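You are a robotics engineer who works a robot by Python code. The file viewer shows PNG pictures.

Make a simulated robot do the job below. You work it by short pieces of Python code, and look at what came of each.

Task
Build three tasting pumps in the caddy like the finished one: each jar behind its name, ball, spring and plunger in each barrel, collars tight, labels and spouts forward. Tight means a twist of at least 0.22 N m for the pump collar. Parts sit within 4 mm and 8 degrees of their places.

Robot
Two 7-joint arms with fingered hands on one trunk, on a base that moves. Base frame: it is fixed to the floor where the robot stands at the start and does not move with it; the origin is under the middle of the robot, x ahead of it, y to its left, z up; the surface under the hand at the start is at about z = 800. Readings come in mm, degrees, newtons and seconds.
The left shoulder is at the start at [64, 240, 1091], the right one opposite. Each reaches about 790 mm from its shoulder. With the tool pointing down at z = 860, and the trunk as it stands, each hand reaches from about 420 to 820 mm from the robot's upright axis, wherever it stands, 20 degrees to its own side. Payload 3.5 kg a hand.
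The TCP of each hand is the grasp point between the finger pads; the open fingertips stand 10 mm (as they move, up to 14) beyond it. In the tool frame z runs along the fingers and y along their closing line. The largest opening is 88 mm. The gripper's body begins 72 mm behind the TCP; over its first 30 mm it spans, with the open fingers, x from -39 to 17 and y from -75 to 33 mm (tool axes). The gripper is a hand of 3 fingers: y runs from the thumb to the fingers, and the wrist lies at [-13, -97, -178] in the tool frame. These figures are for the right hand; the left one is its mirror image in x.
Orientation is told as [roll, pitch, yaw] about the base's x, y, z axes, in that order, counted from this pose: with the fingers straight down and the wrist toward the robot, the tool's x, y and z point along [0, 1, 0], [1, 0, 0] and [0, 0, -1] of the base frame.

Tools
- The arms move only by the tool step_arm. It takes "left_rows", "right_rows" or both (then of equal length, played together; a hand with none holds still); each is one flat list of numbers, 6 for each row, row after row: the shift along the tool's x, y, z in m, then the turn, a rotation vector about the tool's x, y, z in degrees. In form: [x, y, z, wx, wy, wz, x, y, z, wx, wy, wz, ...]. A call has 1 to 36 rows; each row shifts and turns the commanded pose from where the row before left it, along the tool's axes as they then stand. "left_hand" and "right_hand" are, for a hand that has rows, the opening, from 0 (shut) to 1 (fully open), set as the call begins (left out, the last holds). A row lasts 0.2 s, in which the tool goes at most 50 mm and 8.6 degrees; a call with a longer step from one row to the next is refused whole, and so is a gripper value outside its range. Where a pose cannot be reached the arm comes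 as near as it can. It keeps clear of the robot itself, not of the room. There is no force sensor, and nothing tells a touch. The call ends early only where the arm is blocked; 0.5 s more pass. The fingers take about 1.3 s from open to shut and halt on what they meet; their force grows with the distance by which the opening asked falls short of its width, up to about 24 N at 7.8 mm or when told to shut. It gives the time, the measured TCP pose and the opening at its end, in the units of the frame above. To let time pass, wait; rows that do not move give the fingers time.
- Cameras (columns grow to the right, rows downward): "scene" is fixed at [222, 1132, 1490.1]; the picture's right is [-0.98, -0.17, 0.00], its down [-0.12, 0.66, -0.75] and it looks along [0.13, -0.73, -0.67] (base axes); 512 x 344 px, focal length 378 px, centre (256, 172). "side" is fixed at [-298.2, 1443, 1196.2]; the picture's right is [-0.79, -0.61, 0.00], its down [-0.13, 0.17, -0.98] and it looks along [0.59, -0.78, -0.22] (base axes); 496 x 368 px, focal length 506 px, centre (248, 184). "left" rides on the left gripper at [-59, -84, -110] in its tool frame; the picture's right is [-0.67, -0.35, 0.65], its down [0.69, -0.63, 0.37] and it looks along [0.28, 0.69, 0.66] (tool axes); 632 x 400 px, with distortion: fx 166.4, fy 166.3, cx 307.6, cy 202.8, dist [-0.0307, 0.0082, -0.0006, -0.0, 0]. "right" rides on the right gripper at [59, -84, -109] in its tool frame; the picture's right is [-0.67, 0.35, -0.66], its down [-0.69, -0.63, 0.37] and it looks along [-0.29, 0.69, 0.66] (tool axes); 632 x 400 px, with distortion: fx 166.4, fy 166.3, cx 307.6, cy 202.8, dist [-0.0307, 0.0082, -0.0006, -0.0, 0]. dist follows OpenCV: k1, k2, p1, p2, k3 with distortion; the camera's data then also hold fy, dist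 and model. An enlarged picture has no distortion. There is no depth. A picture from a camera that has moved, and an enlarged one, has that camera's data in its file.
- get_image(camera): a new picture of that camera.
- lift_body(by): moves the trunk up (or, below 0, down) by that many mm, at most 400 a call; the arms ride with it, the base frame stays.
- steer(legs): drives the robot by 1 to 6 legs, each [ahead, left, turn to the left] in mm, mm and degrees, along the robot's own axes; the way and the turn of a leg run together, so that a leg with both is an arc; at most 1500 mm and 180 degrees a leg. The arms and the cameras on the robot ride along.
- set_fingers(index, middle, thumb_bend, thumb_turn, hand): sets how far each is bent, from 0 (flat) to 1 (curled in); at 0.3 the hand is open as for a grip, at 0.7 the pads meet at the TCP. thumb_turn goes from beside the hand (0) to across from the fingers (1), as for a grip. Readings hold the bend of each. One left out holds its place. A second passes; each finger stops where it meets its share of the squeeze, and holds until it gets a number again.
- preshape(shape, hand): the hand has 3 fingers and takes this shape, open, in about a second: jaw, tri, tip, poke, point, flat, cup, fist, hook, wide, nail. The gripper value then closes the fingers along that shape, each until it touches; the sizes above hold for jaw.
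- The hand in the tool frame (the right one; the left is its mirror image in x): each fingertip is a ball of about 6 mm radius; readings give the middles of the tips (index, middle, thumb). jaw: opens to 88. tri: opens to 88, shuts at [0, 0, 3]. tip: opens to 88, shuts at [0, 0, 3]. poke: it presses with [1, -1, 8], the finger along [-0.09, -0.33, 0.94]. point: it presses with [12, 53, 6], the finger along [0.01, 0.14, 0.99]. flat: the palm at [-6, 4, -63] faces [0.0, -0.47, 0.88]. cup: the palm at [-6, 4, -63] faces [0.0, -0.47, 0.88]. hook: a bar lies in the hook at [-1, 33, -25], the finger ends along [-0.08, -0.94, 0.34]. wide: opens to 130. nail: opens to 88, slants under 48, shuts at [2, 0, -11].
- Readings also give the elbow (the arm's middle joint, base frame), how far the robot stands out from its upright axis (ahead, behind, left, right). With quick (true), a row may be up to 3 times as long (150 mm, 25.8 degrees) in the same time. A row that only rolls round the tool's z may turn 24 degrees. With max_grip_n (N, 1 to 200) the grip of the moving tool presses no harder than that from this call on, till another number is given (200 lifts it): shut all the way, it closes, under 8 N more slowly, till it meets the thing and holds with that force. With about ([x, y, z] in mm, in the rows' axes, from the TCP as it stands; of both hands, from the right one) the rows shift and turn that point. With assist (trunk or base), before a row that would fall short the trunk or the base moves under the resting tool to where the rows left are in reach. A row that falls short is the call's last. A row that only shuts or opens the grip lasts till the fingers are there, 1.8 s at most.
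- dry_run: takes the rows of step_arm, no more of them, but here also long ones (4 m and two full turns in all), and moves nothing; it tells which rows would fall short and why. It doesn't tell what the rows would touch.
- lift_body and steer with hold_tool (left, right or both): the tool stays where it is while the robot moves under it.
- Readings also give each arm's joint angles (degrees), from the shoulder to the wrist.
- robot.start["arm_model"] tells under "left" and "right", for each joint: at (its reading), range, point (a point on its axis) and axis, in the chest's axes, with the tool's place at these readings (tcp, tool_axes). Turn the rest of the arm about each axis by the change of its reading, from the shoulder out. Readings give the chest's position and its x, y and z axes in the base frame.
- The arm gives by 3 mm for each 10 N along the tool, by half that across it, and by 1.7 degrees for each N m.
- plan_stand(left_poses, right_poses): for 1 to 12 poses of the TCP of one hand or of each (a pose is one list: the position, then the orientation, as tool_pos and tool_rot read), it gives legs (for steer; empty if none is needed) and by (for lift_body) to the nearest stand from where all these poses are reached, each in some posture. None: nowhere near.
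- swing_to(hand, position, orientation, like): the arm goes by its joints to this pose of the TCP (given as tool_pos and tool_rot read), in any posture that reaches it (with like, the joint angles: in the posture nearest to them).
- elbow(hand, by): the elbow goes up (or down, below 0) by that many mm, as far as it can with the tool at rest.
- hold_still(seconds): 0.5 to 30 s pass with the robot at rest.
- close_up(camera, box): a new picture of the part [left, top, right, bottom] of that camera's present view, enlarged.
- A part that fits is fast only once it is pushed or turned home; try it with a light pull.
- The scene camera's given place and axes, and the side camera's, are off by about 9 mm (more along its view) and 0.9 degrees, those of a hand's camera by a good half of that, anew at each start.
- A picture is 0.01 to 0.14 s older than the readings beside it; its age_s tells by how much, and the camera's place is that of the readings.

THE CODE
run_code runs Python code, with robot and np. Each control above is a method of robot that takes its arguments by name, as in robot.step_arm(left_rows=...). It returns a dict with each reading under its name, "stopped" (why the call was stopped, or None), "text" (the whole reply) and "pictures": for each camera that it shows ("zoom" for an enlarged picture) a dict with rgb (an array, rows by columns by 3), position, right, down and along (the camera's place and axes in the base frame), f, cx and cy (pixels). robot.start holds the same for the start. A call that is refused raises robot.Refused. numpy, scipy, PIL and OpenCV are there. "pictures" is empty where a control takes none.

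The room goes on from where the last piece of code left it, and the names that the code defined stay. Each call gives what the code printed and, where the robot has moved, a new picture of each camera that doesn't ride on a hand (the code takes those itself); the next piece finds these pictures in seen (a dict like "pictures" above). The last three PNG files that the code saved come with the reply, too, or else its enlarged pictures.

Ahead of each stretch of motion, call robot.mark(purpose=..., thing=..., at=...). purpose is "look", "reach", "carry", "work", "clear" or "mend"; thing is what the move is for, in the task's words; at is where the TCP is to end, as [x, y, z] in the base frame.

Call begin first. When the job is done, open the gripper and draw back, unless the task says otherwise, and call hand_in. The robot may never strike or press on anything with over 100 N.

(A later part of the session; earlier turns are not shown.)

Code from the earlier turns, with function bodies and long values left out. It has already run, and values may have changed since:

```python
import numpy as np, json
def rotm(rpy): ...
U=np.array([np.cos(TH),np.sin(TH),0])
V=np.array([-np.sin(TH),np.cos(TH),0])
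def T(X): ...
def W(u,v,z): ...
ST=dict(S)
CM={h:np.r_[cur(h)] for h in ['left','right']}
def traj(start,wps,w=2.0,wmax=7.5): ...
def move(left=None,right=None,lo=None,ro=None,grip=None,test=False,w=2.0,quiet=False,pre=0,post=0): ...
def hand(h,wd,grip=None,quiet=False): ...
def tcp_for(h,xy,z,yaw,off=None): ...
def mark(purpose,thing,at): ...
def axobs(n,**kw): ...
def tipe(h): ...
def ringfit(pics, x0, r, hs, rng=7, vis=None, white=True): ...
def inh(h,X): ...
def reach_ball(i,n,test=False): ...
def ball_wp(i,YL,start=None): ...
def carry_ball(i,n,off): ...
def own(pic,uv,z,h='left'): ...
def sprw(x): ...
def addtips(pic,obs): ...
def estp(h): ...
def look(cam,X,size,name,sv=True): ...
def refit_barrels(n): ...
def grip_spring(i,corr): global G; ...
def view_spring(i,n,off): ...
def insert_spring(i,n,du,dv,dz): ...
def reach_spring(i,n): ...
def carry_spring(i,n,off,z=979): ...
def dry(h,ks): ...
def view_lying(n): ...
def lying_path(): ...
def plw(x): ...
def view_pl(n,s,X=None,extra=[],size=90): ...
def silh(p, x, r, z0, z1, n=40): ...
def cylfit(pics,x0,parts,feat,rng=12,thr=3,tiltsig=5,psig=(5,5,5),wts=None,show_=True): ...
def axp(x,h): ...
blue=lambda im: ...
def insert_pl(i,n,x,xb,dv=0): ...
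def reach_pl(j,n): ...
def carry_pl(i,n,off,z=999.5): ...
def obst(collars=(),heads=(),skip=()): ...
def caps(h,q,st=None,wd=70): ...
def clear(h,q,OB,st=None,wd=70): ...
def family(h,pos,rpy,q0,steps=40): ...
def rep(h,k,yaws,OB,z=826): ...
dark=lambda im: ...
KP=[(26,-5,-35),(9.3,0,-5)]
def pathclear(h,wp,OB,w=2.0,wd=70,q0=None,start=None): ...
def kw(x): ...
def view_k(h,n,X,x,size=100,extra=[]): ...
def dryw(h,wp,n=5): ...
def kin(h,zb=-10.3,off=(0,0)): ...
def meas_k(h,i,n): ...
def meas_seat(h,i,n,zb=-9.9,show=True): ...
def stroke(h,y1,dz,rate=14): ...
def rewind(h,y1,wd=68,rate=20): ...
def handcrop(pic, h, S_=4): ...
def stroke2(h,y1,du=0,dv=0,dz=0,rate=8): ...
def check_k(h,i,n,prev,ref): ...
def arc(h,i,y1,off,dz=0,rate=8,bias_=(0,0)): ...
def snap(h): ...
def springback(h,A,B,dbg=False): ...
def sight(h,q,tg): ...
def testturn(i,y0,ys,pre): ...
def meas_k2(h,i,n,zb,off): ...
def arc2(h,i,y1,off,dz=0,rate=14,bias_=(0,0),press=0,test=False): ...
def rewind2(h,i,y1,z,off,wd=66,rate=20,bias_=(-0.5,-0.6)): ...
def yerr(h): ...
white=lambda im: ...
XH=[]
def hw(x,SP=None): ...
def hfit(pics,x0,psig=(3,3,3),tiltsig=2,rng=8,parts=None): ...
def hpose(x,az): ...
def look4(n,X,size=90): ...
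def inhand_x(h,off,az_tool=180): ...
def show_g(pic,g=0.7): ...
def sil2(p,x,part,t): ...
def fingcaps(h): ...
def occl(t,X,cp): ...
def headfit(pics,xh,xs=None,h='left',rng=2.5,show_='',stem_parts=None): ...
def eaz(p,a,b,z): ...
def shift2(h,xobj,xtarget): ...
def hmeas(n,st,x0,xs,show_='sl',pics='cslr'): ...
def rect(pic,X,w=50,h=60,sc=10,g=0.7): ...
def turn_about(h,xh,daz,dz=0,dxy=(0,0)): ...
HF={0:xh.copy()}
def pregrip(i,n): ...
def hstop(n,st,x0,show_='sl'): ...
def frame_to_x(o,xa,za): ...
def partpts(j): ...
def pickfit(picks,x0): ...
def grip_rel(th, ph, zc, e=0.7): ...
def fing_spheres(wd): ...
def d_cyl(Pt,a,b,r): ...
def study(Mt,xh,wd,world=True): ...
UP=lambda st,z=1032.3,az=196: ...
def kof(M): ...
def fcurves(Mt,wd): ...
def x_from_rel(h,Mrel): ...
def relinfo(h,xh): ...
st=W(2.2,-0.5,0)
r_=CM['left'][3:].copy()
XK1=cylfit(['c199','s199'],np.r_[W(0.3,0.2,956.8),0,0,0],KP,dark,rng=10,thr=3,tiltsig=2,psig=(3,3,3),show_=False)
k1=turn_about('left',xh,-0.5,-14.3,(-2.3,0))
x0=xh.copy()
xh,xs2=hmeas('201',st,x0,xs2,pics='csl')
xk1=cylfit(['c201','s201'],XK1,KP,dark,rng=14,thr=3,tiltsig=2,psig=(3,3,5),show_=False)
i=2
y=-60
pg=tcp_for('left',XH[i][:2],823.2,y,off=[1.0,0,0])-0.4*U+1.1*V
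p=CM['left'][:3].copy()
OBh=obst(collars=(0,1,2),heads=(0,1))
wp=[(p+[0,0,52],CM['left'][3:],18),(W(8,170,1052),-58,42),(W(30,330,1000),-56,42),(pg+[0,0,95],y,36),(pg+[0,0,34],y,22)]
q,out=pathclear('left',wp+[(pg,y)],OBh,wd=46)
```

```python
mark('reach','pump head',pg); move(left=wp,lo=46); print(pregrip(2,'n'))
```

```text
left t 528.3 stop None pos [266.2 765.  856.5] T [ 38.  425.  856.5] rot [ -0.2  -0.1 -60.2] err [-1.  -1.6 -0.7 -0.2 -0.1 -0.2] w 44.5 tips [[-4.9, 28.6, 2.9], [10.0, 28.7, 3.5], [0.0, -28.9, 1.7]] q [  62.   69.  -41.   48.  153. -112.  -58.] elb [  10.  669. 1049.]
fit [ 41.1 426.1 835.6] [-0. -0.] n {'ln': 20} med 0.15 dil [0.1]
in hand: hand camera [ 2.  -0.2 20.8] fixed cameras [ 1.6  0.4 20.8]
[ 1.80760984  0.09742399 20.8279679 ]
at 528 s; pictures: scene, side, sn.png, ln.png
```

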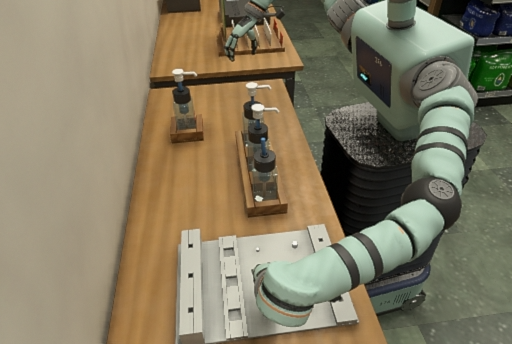

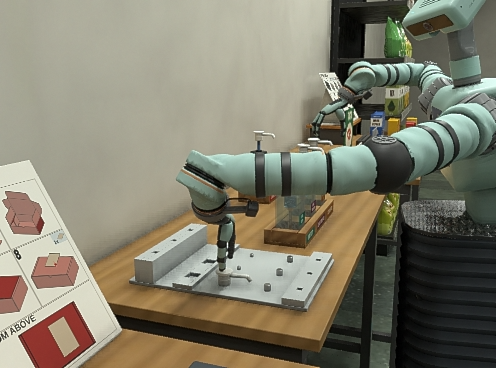

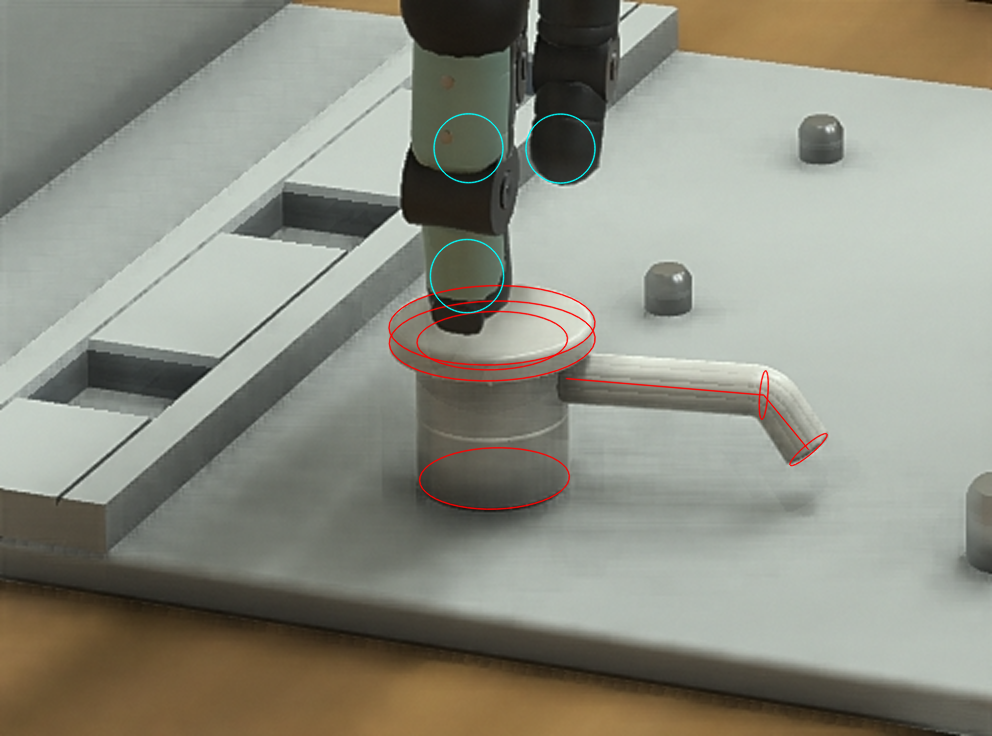

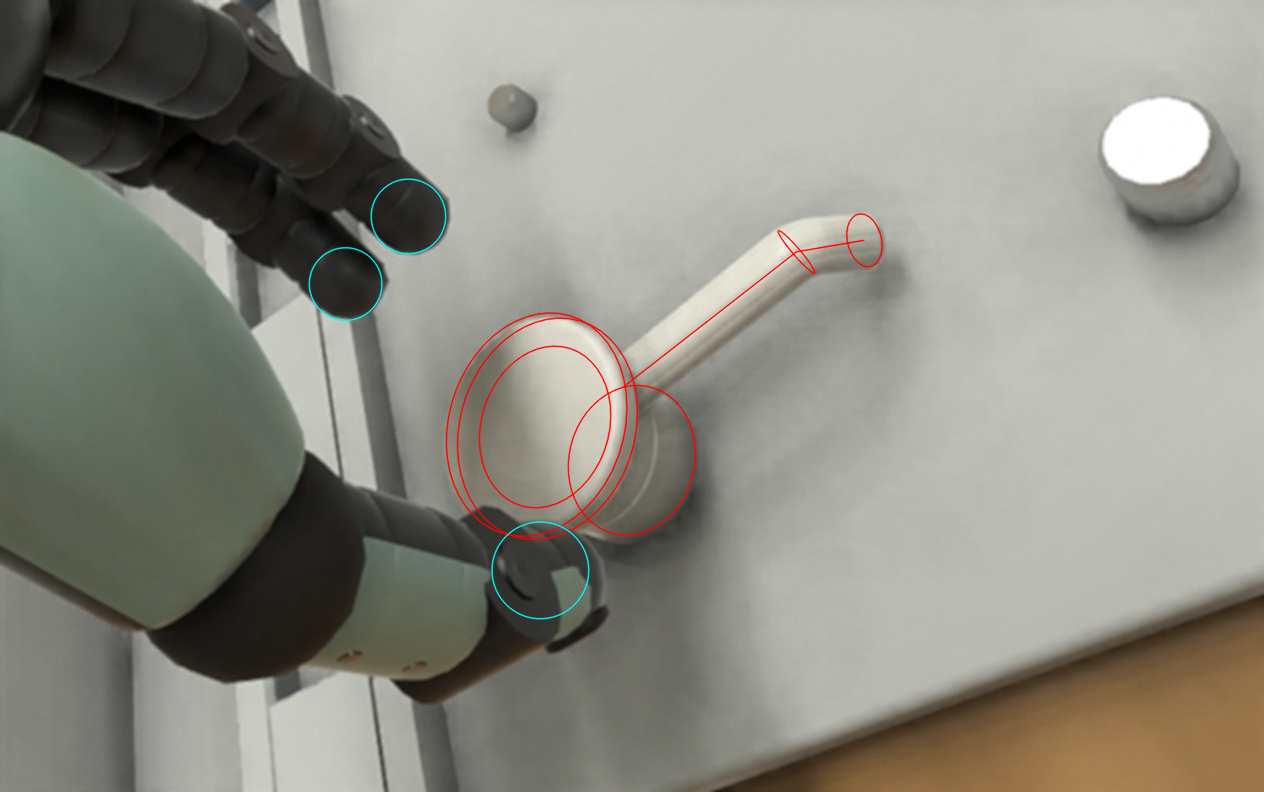

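```python
k=CM['left'].copy(); R_=rotm(k[3:]); p=k[:3]+R_[:,0]*0.4; p[2]=822.6
move(left=[(p,-60,12)]); print(pregrip(2,'n'))
```

```text
left t 529.7 stop None pos [268.  765.9 822. ] T [ 40.  425.4 822. ] rot [ -0.2   0.  -60.2] err [ 0.5 -0.9 -0.6 -0.2  0.  -0.2] w 44.5 tips [[-4.9, 28.6, 2.9], [10.0, 28.7, 3.5], [0.0, -28.9, 1.7]] q [  59.   65.  -37.   44.  148. -112.  -61.] elb [  18.  658. 1026.]
fit [ 42.  425.7 835.6] [-0. -0.] n {'ln': 31} med 0.15 dil [0.7]
in hand: hand camera [  1.3   0.2 -13.9] fixed cameras [  0.1   0.2 -13.9]
[  0.71966233   0.23699945 -13.94832973]
at 530 s; pictures: scene, side, sn.png, ln.png
```

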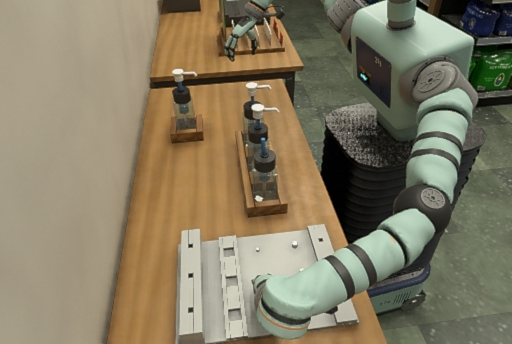

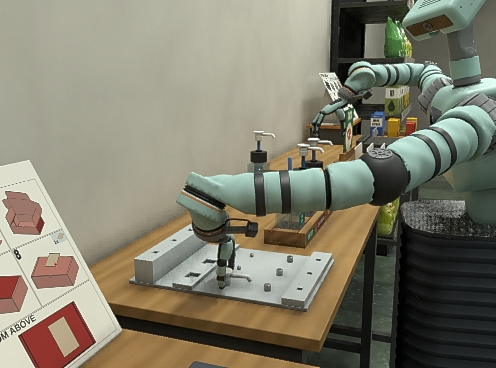

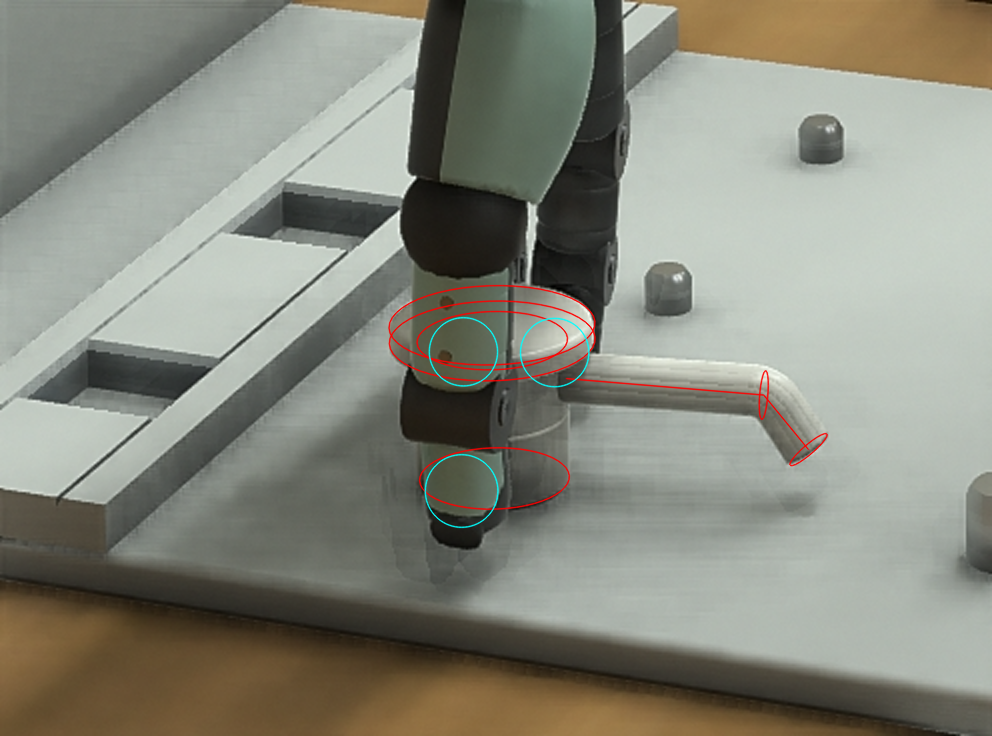

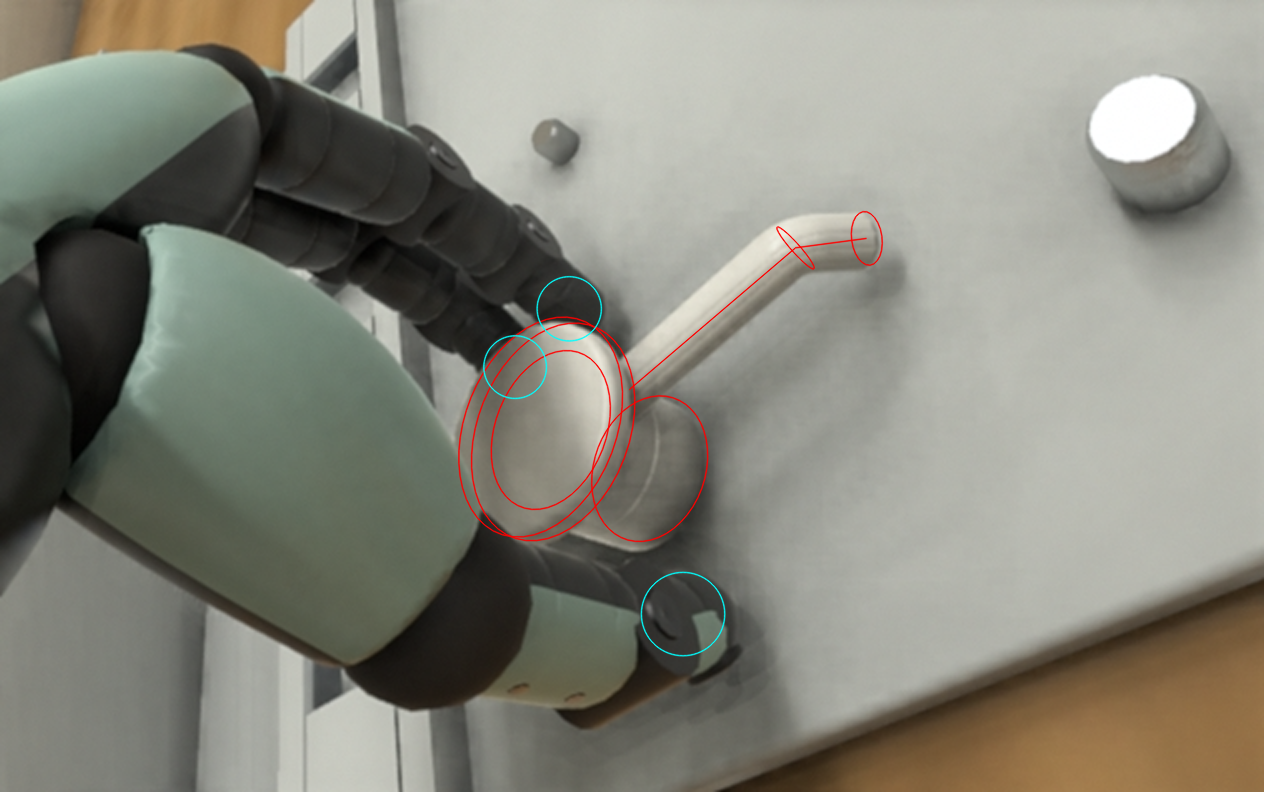

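```python
k=CM['left'].copy(); R_=rotm(k[3:]); p=k[:3]-R_[:,0]*0.5
move(left=[(p,-60,12)],lo=18.0,grip=200,post=4)
st=W(0.5,114.4,1001)
mark('carry','pump head',np.r_[st[:2],1004])
move(left=[(p+[0,0,22],-60,8)])
x0=XH[2].copy(); x0[2]+=22
X=x0[:3]+[0,0,-8]
look('side',X-12*U,90,'sn2',sv=False); look('left',X-12*U,110,'ln2',sv=False)
xh,_=headfit(['sn2','ln2'],x0,None,show_='sl')
```

```text
left t 532.1 stop None pos [267.5 766.5 821.7] T [ 39.7 426.1 821.7] rot [ -0.2  -0.1 -60.2] err [ 0.4 -0.1 -0.9 -0.2 -0.1 -0.2] w 19.6 tips [[-5.2, 15.1, 2.2], [8.7, 15.8, 3.4], [0.0, -14.9, 2.8]] q [  59.   65.  -37.   44.  148. -112.  -62.] elb [  19.  660. 1027.]
left t 533.6 stop None pos [267.2 766.6 843.3] T [ 39.5 426.3 843.3] rot [ -0.2   0.  -60.2] err [ 0.1  0.  -1.3 -0.2  0.  -0.2] w 18.9 tips [[-5.2, 15.1, 2.2], [7.9, 14.6, 2.8], [-0.6, -15.0, 2.0]] q [  60.   67.  -37.   46.  150. -114.  -58.] elb [  14.  663. 1036.]
head top [ 42.4 425.3 857.4] bottom [ 42.5 425.4 831.1] lean u,v -0.2 -0.2 spout az 207.4 n {'sn2': [66, 0], 'ln2': [62, 0]} off {'ln2': array([-0.1,  0. , -0.3])}
in hand [  1.4   1.  -14. ]
at 534 s; pictures: scene, side, sn2.png, ln2.png
```

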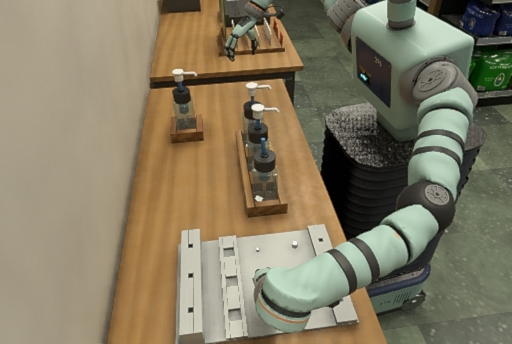

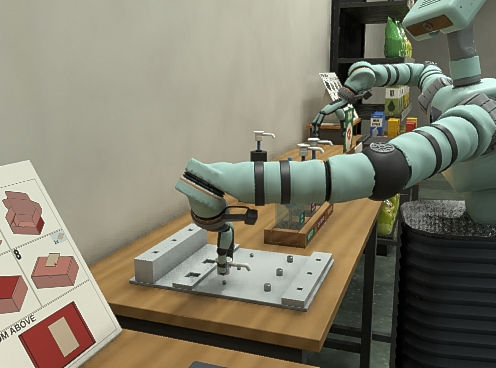

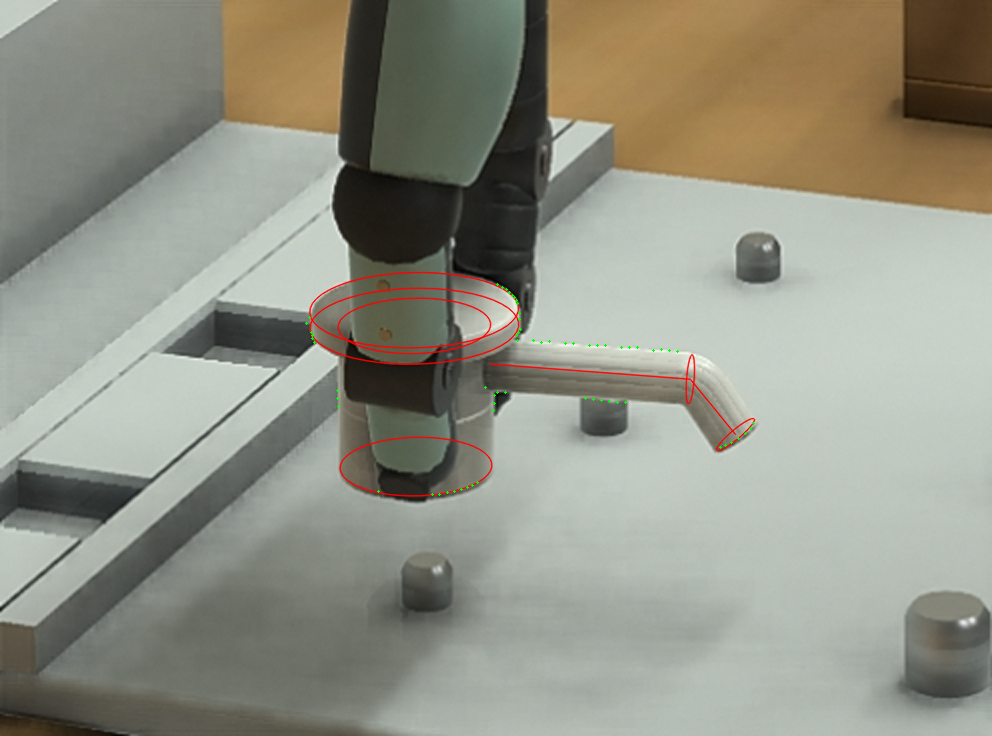

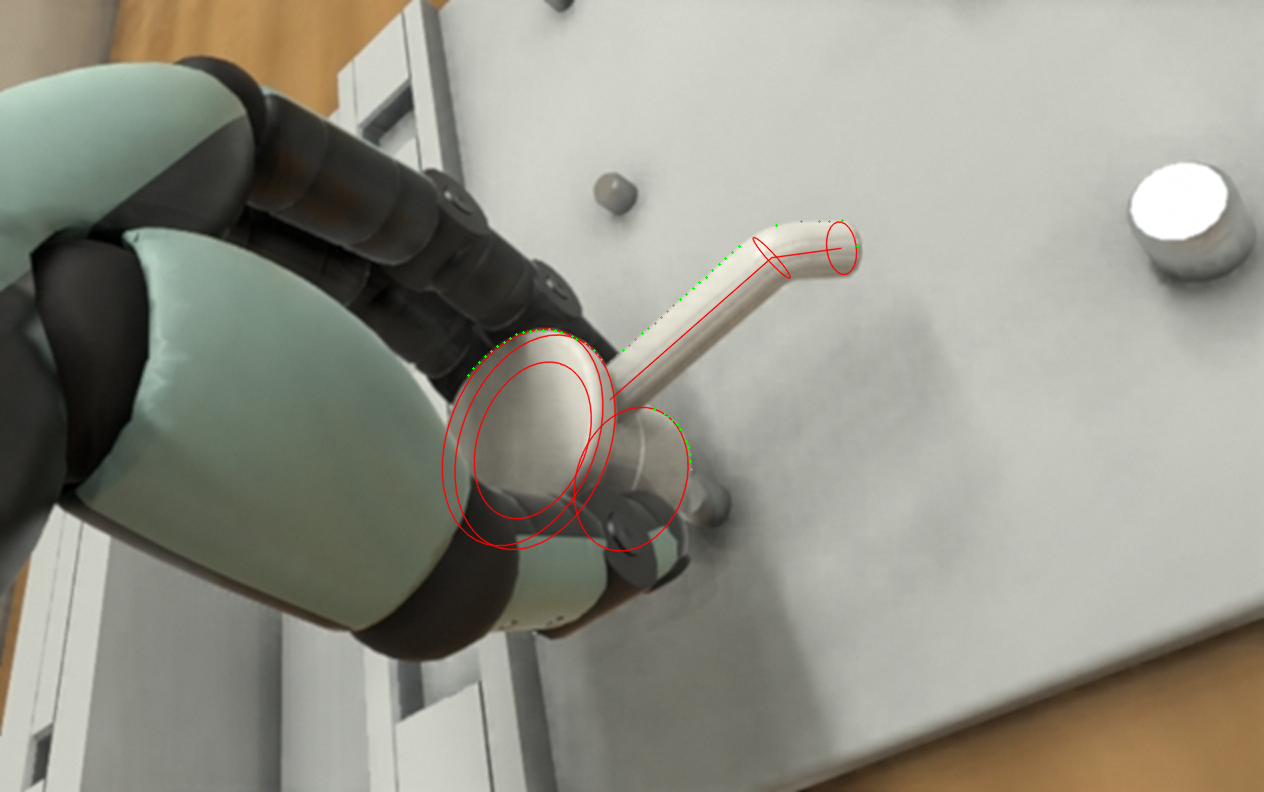

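```python
tg=np.r_[st[:2],1032.3,0,0,196]; kt=shift2('left',xh,tg); print(T(kt[:3]),kt[3:])
k=CM['left'].copy(); t0=T(k[:3]); t1=T(kt[:3])
wp=[(W(t0[0]-2,t0[1]-10,905),-61,22),(W(25,330,1005),-65,34),(W(t1[0]+4,t1[1]+70,1046),kt[3:],34),(kt[:3]+[0,0,22],kt[3:],18),(kt[:3],kt[3:],8)]
OB=obst(collars=(0,1,2),heads=(0,1),skip=(2,))
q,out=pathclear('left',wp,OB,w=2.5,wd=20)
tr=traj(CM['left'],wp,2.5)
for k_ in tr: print(T(k_[:3]).round(0),k_[3:].round(1))
move(left=wp,w=2.5,test=True)
```

```text
[  -2.4  115.9 1019.5] [ -0.21517344  -0.2057669  -71.39085279]
21 rows; least ((60, 'fing', 'head1'), 1052, np.float64(0.0)) row 20 ; end ((60, 'fing', 'head1'), 1052, np.float64(0.0))
[ 39. 426. 849.] [  0.    0.  -60.1]
[ 39. 424. 862.] [  0.    0.  -60.3]
[ 38. 420. 881.] [  0.    0.  -60.6]
[ 37. 412. 903.] [  0.    0.  -61.1]
[ 35. 397. 926.] [  0.    0.  -61.9]
[ 32. 377. 951.] [  0.    0.  -62.8]
[ 29. 356. 975.] [ -0.   -0.  -63.8]
[ 25. 332. 996.] [ -0.   -0.  -64.9]
[  21.  305. 1011.] [ -0.   -0.  -66.1]
[  16.  274. 1021.] [ -0.1  -0.1 -67.5]
[  11.  243. 1030.] [ -0.1  -0.1 -68.9]
[   6.  212. 1038.] [ -0.2  -0.2 -70.2]
[   2.  186. 1043.] [ -0.2  -0.2 -71. ]
[   0.  166. 1045.] [ -0.2  -0.2 -71.4]
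[  -0.  148. 1044.] [ -0.2  -0.2 -71.4]
[  -2.  132. 1042.] [ -0.2  -0.2 -71.4]
[  -2.  121. 1039.] [ -0.2  -0.2 -71.4]
[  -2.  116. 1033.] [ -0.2  -0.2 -71.4]
[  -2.  116. 1026.] [ -0.2  -0.2 -71.4]
[  -2.  116. 1021.] [ -0.2  -0.2 -71.4]
[  -2.  116. 1020.] [ -0.2  -0.2 -71.4]
21 rows; ['every row is in reach', 'left fingertips at the last pose, as now bent (base frame): [[317.0, 441.0, 1015.0], [330.0, 445.0, 1015.0], [311.0, 471.0, 1016.0]]']
at 534 s; pictures: scene, side
```

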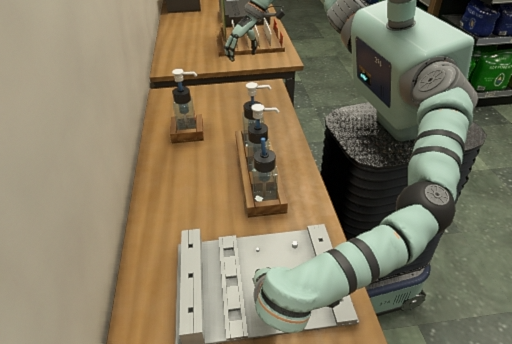

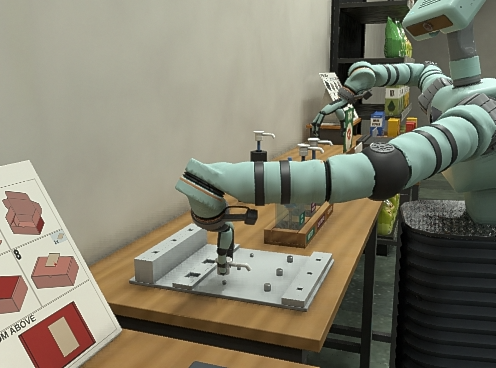

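```python
move(left=wp,w=2.5)
xh,xs=hstop('n3',st,tg,show_='csl')
```

```text
left t 538.3 stop None pos [ 318.   456.2 1016.6] T [  -1.9  114.5 1016.6] rot [ -0.4  -0.2 -71.5] err [ 0.9 -1.2 -2.9 -0.2  0.  -0.1] w 20.2 tips [[-5.2, 15.1, 2.2], [8.8, 15.8, 3.5], [0.2, -15.8, 2.0]] q [ 78.  68. -41. 104. 148. -98. -10.] elb [  47.  661. 1100.]
head top [  -0.1  112.7 1032.4] bottom [  -0.1  112.7 1006.1] lean u,v -0.1 0.1 spout az 195.5 n {'cn3': [75, 59], 'sn3': [116, 62], 'ln3': [101, 41], 'rn3': [0, 0]} off {'ln3': array([-0.2, -1.6, -0.2]), 'rn3': array([-0.,  0.,  0.])}
stem top [   3.9  115.1 1001. ] lean u,v 2.6 0.4
in hand [  1.2   2.1 -14.8]
at 538 s; pictures: scene, side, cn3.png, sn3.png, ln3.png
```

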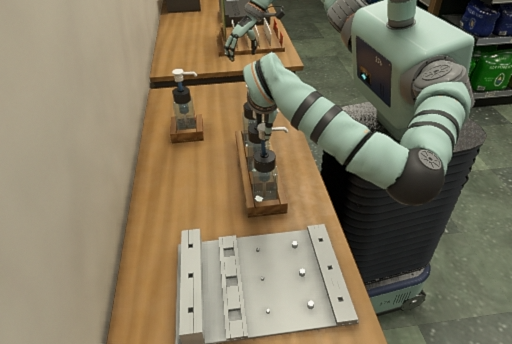

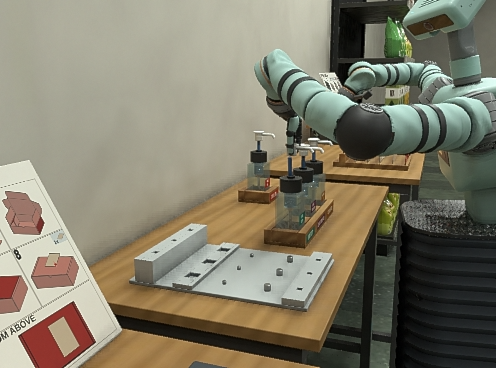

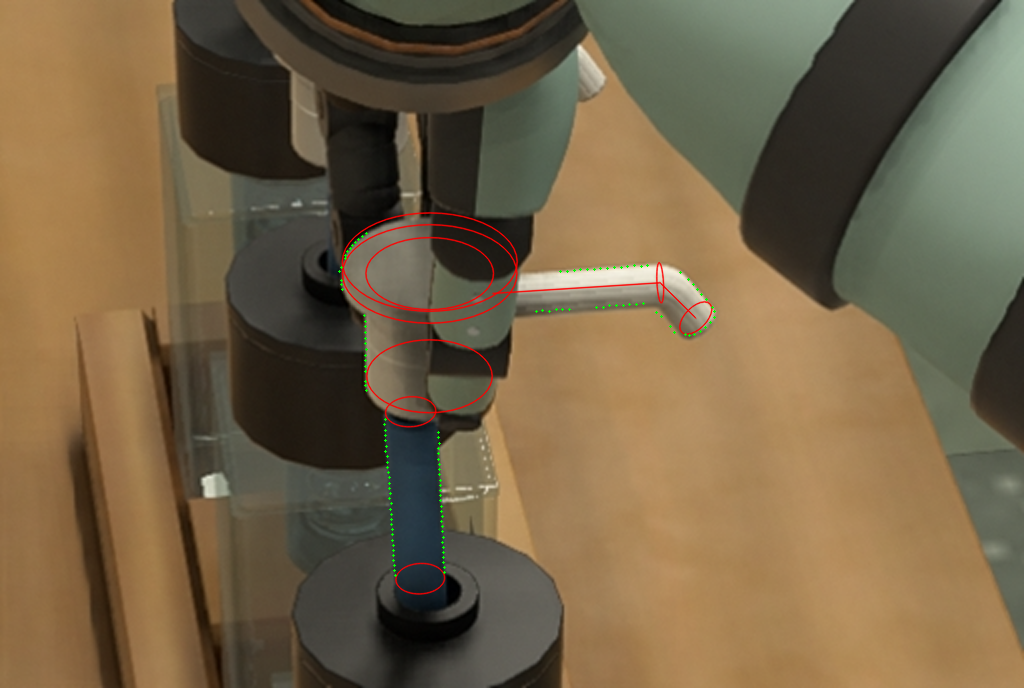

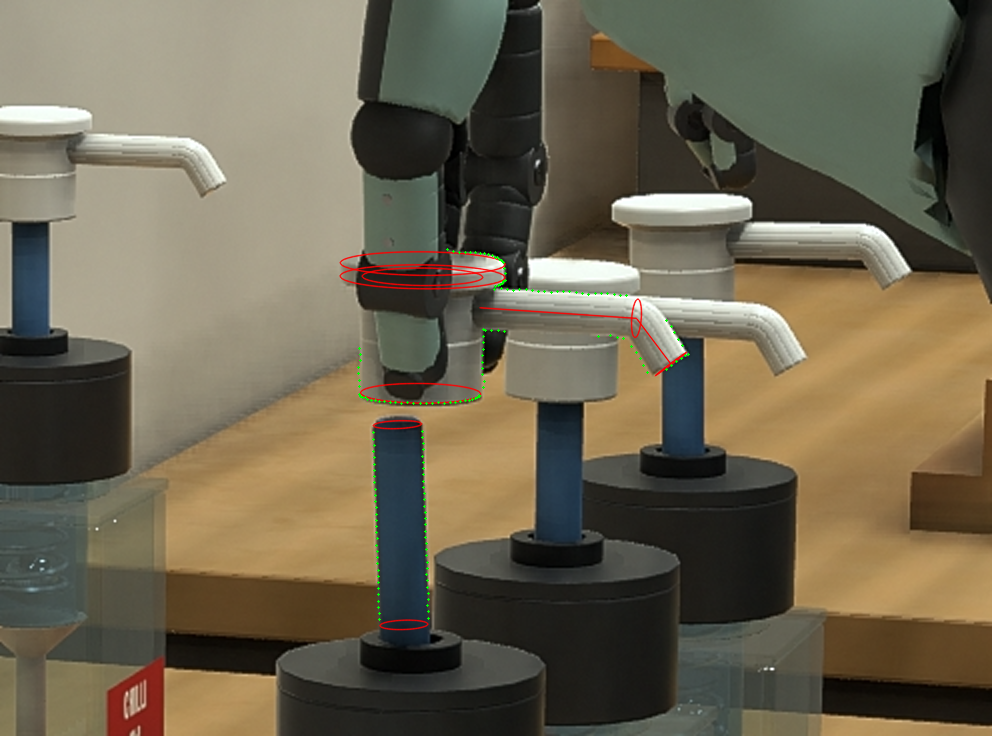

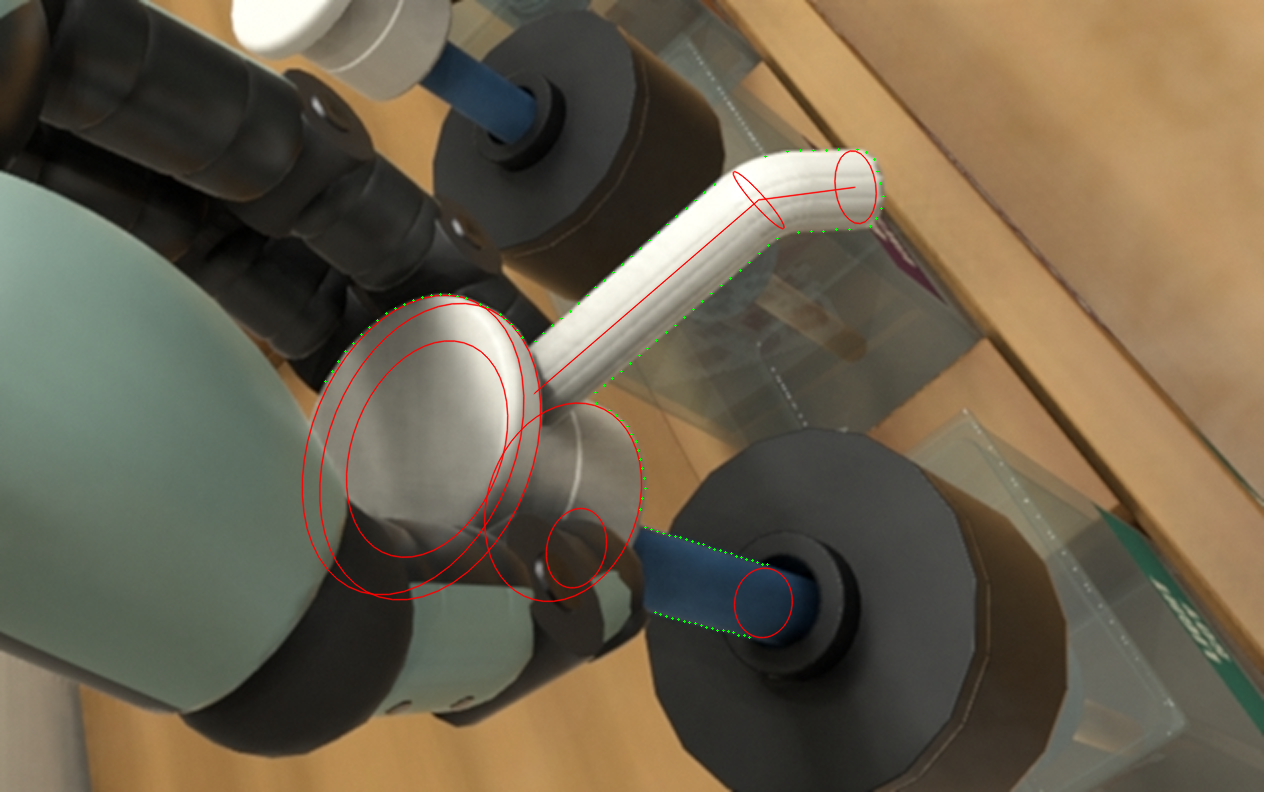

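```python
tg=np.r_[xs[:2],1029.6,0,0,196]; ka=shift2('left',xh,tg); print(T(ka[:3]),ka[3:])
move(left=[(ka[:3],ka[3:],3)],post=1)
xh,xs=hstop('n4',st,tg,show_='')
d=xs[:2]-axp(xh,-26.3)[:2]; print('left over',d@U[:2],d@V[:2])
k=CM['left'].copy()
if np.linalg.norm(d)<1.3:
    p=k[:3]+np.r_[d*0.8,-7]
    move(left=[(k[:3]+np.r_[d*0.8,-1],k[3:],2),(p,k[3:],2.5)],w=1.0)
    x0=xh.copy(); x0[:2]+=d*0.8; x0[2]-=7
    xh,xs=hmeas('n5',st,x0,xs,show_='csl',pics='csl')
```

```text
[   1.6  118.3 1016.7] [ -0.31986857  -0.10728109 -70.90167993]
left t 539.6 stop None pos [ 320.   460.1 1016.1] T [   1.1  117.6 1016.1] rot [ -0.5  -0.2 -70.9] err [-0.2 -0.8 -0.6 -0.2 -0.1  0. ] w 19.9 tips [[-4.4, 14.1, 3.3], [10.6, 14.9, 3.3], [0.4, -13.8, 2.3]] q [ 78.  67. -41. 104. 147. -98. -10.] elb [  46.  659. 1102.]
head top [   4.1  113.8 1030.8] bottom [   3.9  114.4 1004.5] lean u,v 0.3 -1.2 spout az 196.8 n {'cn4': [78, 53], 'sn4': [118, 62], 'ln4': [94, 44], 'rn4': [0, 0]} off {'ln4': array([ 0.2, -1.5,  0.1]), 'rn4': array([ 0., -0.,  0.])}
stem top [   3.9  115.1 1001. ] lean u,v 2.6 0.3
in hand [  2.3   3.5 -14.9]
left over -0.0027995607045147542 0.6603396444031508
left t 540.9 stop None pos [ 321.1  459.7 1008.6] T [   2.1  116.9 1008.6] rot [ -0.5  -0.2 -70.9] err [ 1.  -1.7 -1.1 -0.2 -0.1  0. ] w 18.9 tips [[-5.2, 14.6, 3.9], [10.6, 14.9, 3.3], [0.2, -15.1, 2.1]] q [ 77.  67. -41. 104. 146. -97. -10.] elb [  45.  660. 1096.]
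head top [   4.4  115.  1024.9] bottom [  4.5 115.4 998.6] lean u,v -0.2 -0.8 spout az 196.4 n {'cn5': [78, 41], 'sn5': [109, 54], 'ln5': [98, 35]} off {'ln5': array([ 0.2, -1.6,  0.2])}
stem top [   4.5  115.8 1001. ] lean u,v 3.0 0.5
in hand [  1.5   2.5 -16.3]
at 541 s; pictures: scene, side, cn5.png, sn5.png, ln5.png
```

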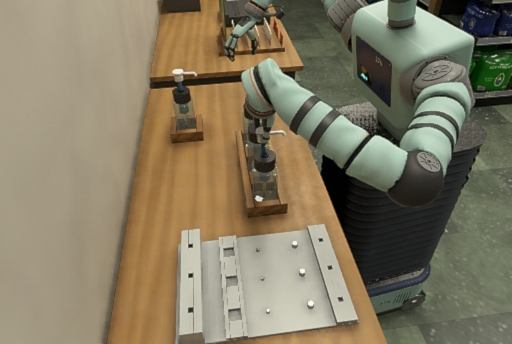

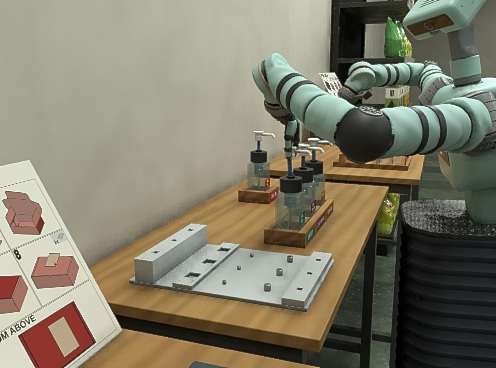

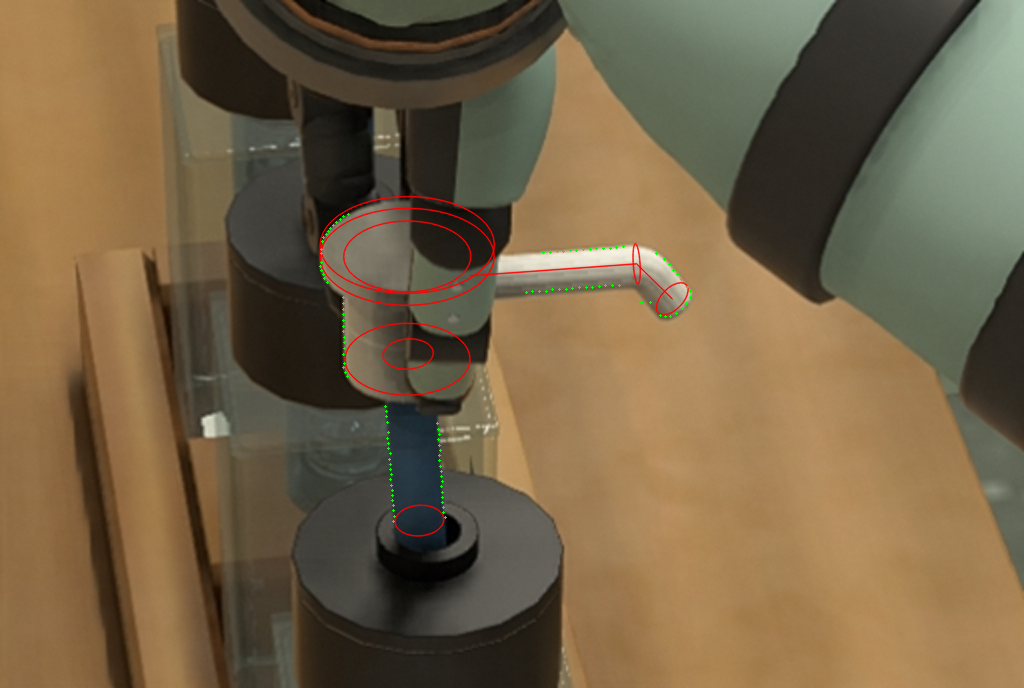

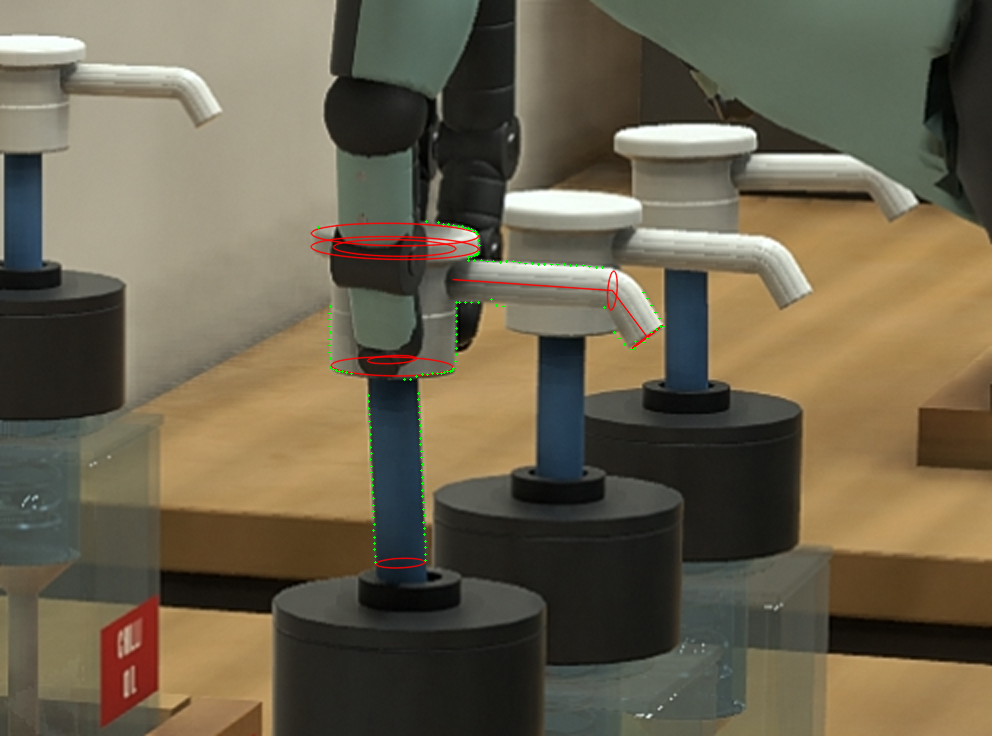

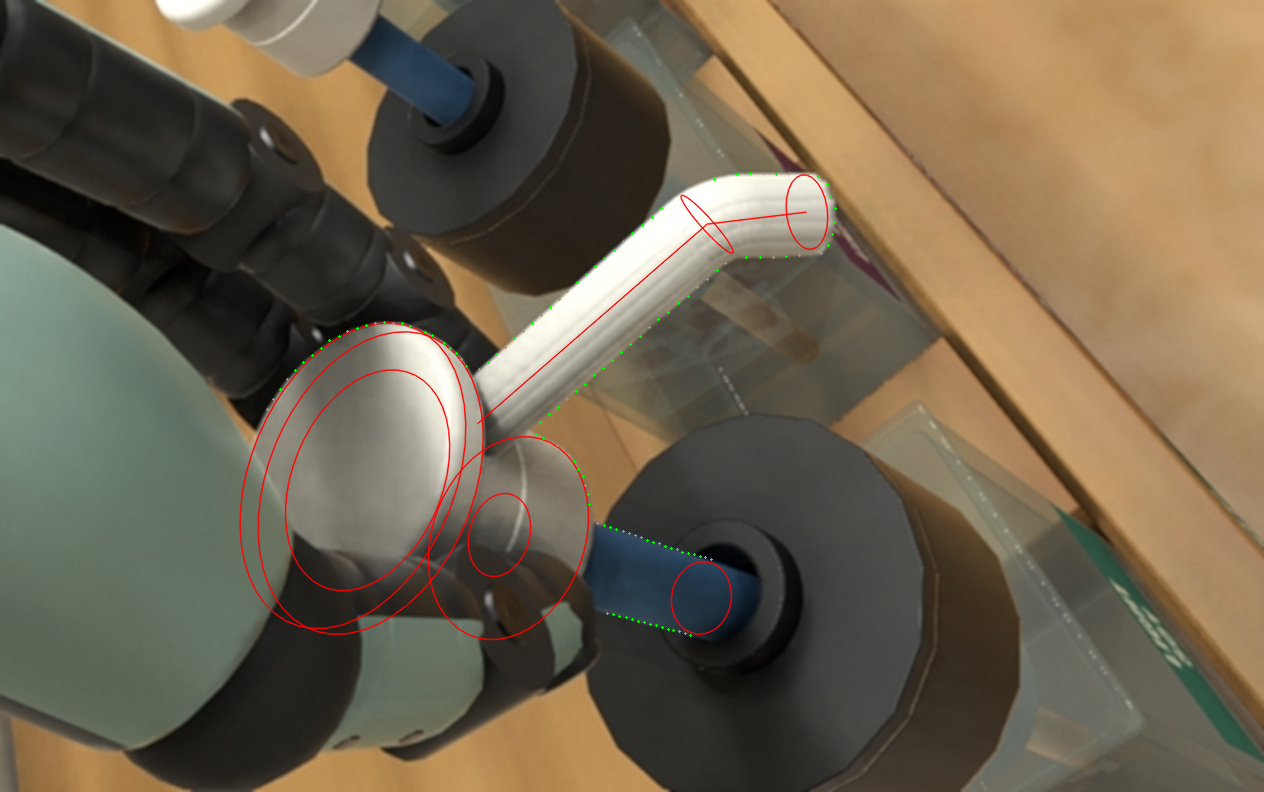

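```python
mark('work','pump head',CM['left'][:3]+[0,0,-19]-3.6*U)
k=CM['left'].copy(); dv=-3.6*U-0.6*V+[0,0,-3]
move(left=[(k[:3]+dv,k[3:],1.6)],w=1.0)
x0=xh.copy(); x0[:3]+=dv; xs0=xs.copy(); xs0[:2]+=dv[:2]; xs0[3:5]*=0.2
xh,xs=hmeas('n6',st,x0,xs0,show_='csl',pics='csl')
```

```text
left t 542.2 stop None pos [ 316.9  458.  1006.1] T [  -2.4  116.5 1006.1] rot [ -0.5  -0.2 -70.9] err [ 0.1 -1.7 -0.6 -0.2 -0.1  0. ] w 16.7 tips [[-4.7, 14.9, 2.8], [9.1, 14.7, 2.9], [0.2, -16.1, 2.6]] q [ 76.  68. -40. 105. 146. -96. -10.] elb [  45.  661. 1092.]
head top [  -0.1  116.2 1024.2] bottom [  1.7 116.6 998. ] lean u,v -3.9 -0.9 spout az 194.1 n {'cn6': [79, 41], 'sn6': [100, 52], 'ln6': [97, 28]} off {'ln6': array([-0.3, -1.3, -0.1])}
stem top [   1.8  116.2 1001. ] lean u,v 1.4 0.2
in hand [  1.1   1.1 -18.5]
at 542 s; pictures: scene, side, cn6.png, sn6.png, ln6.png
```

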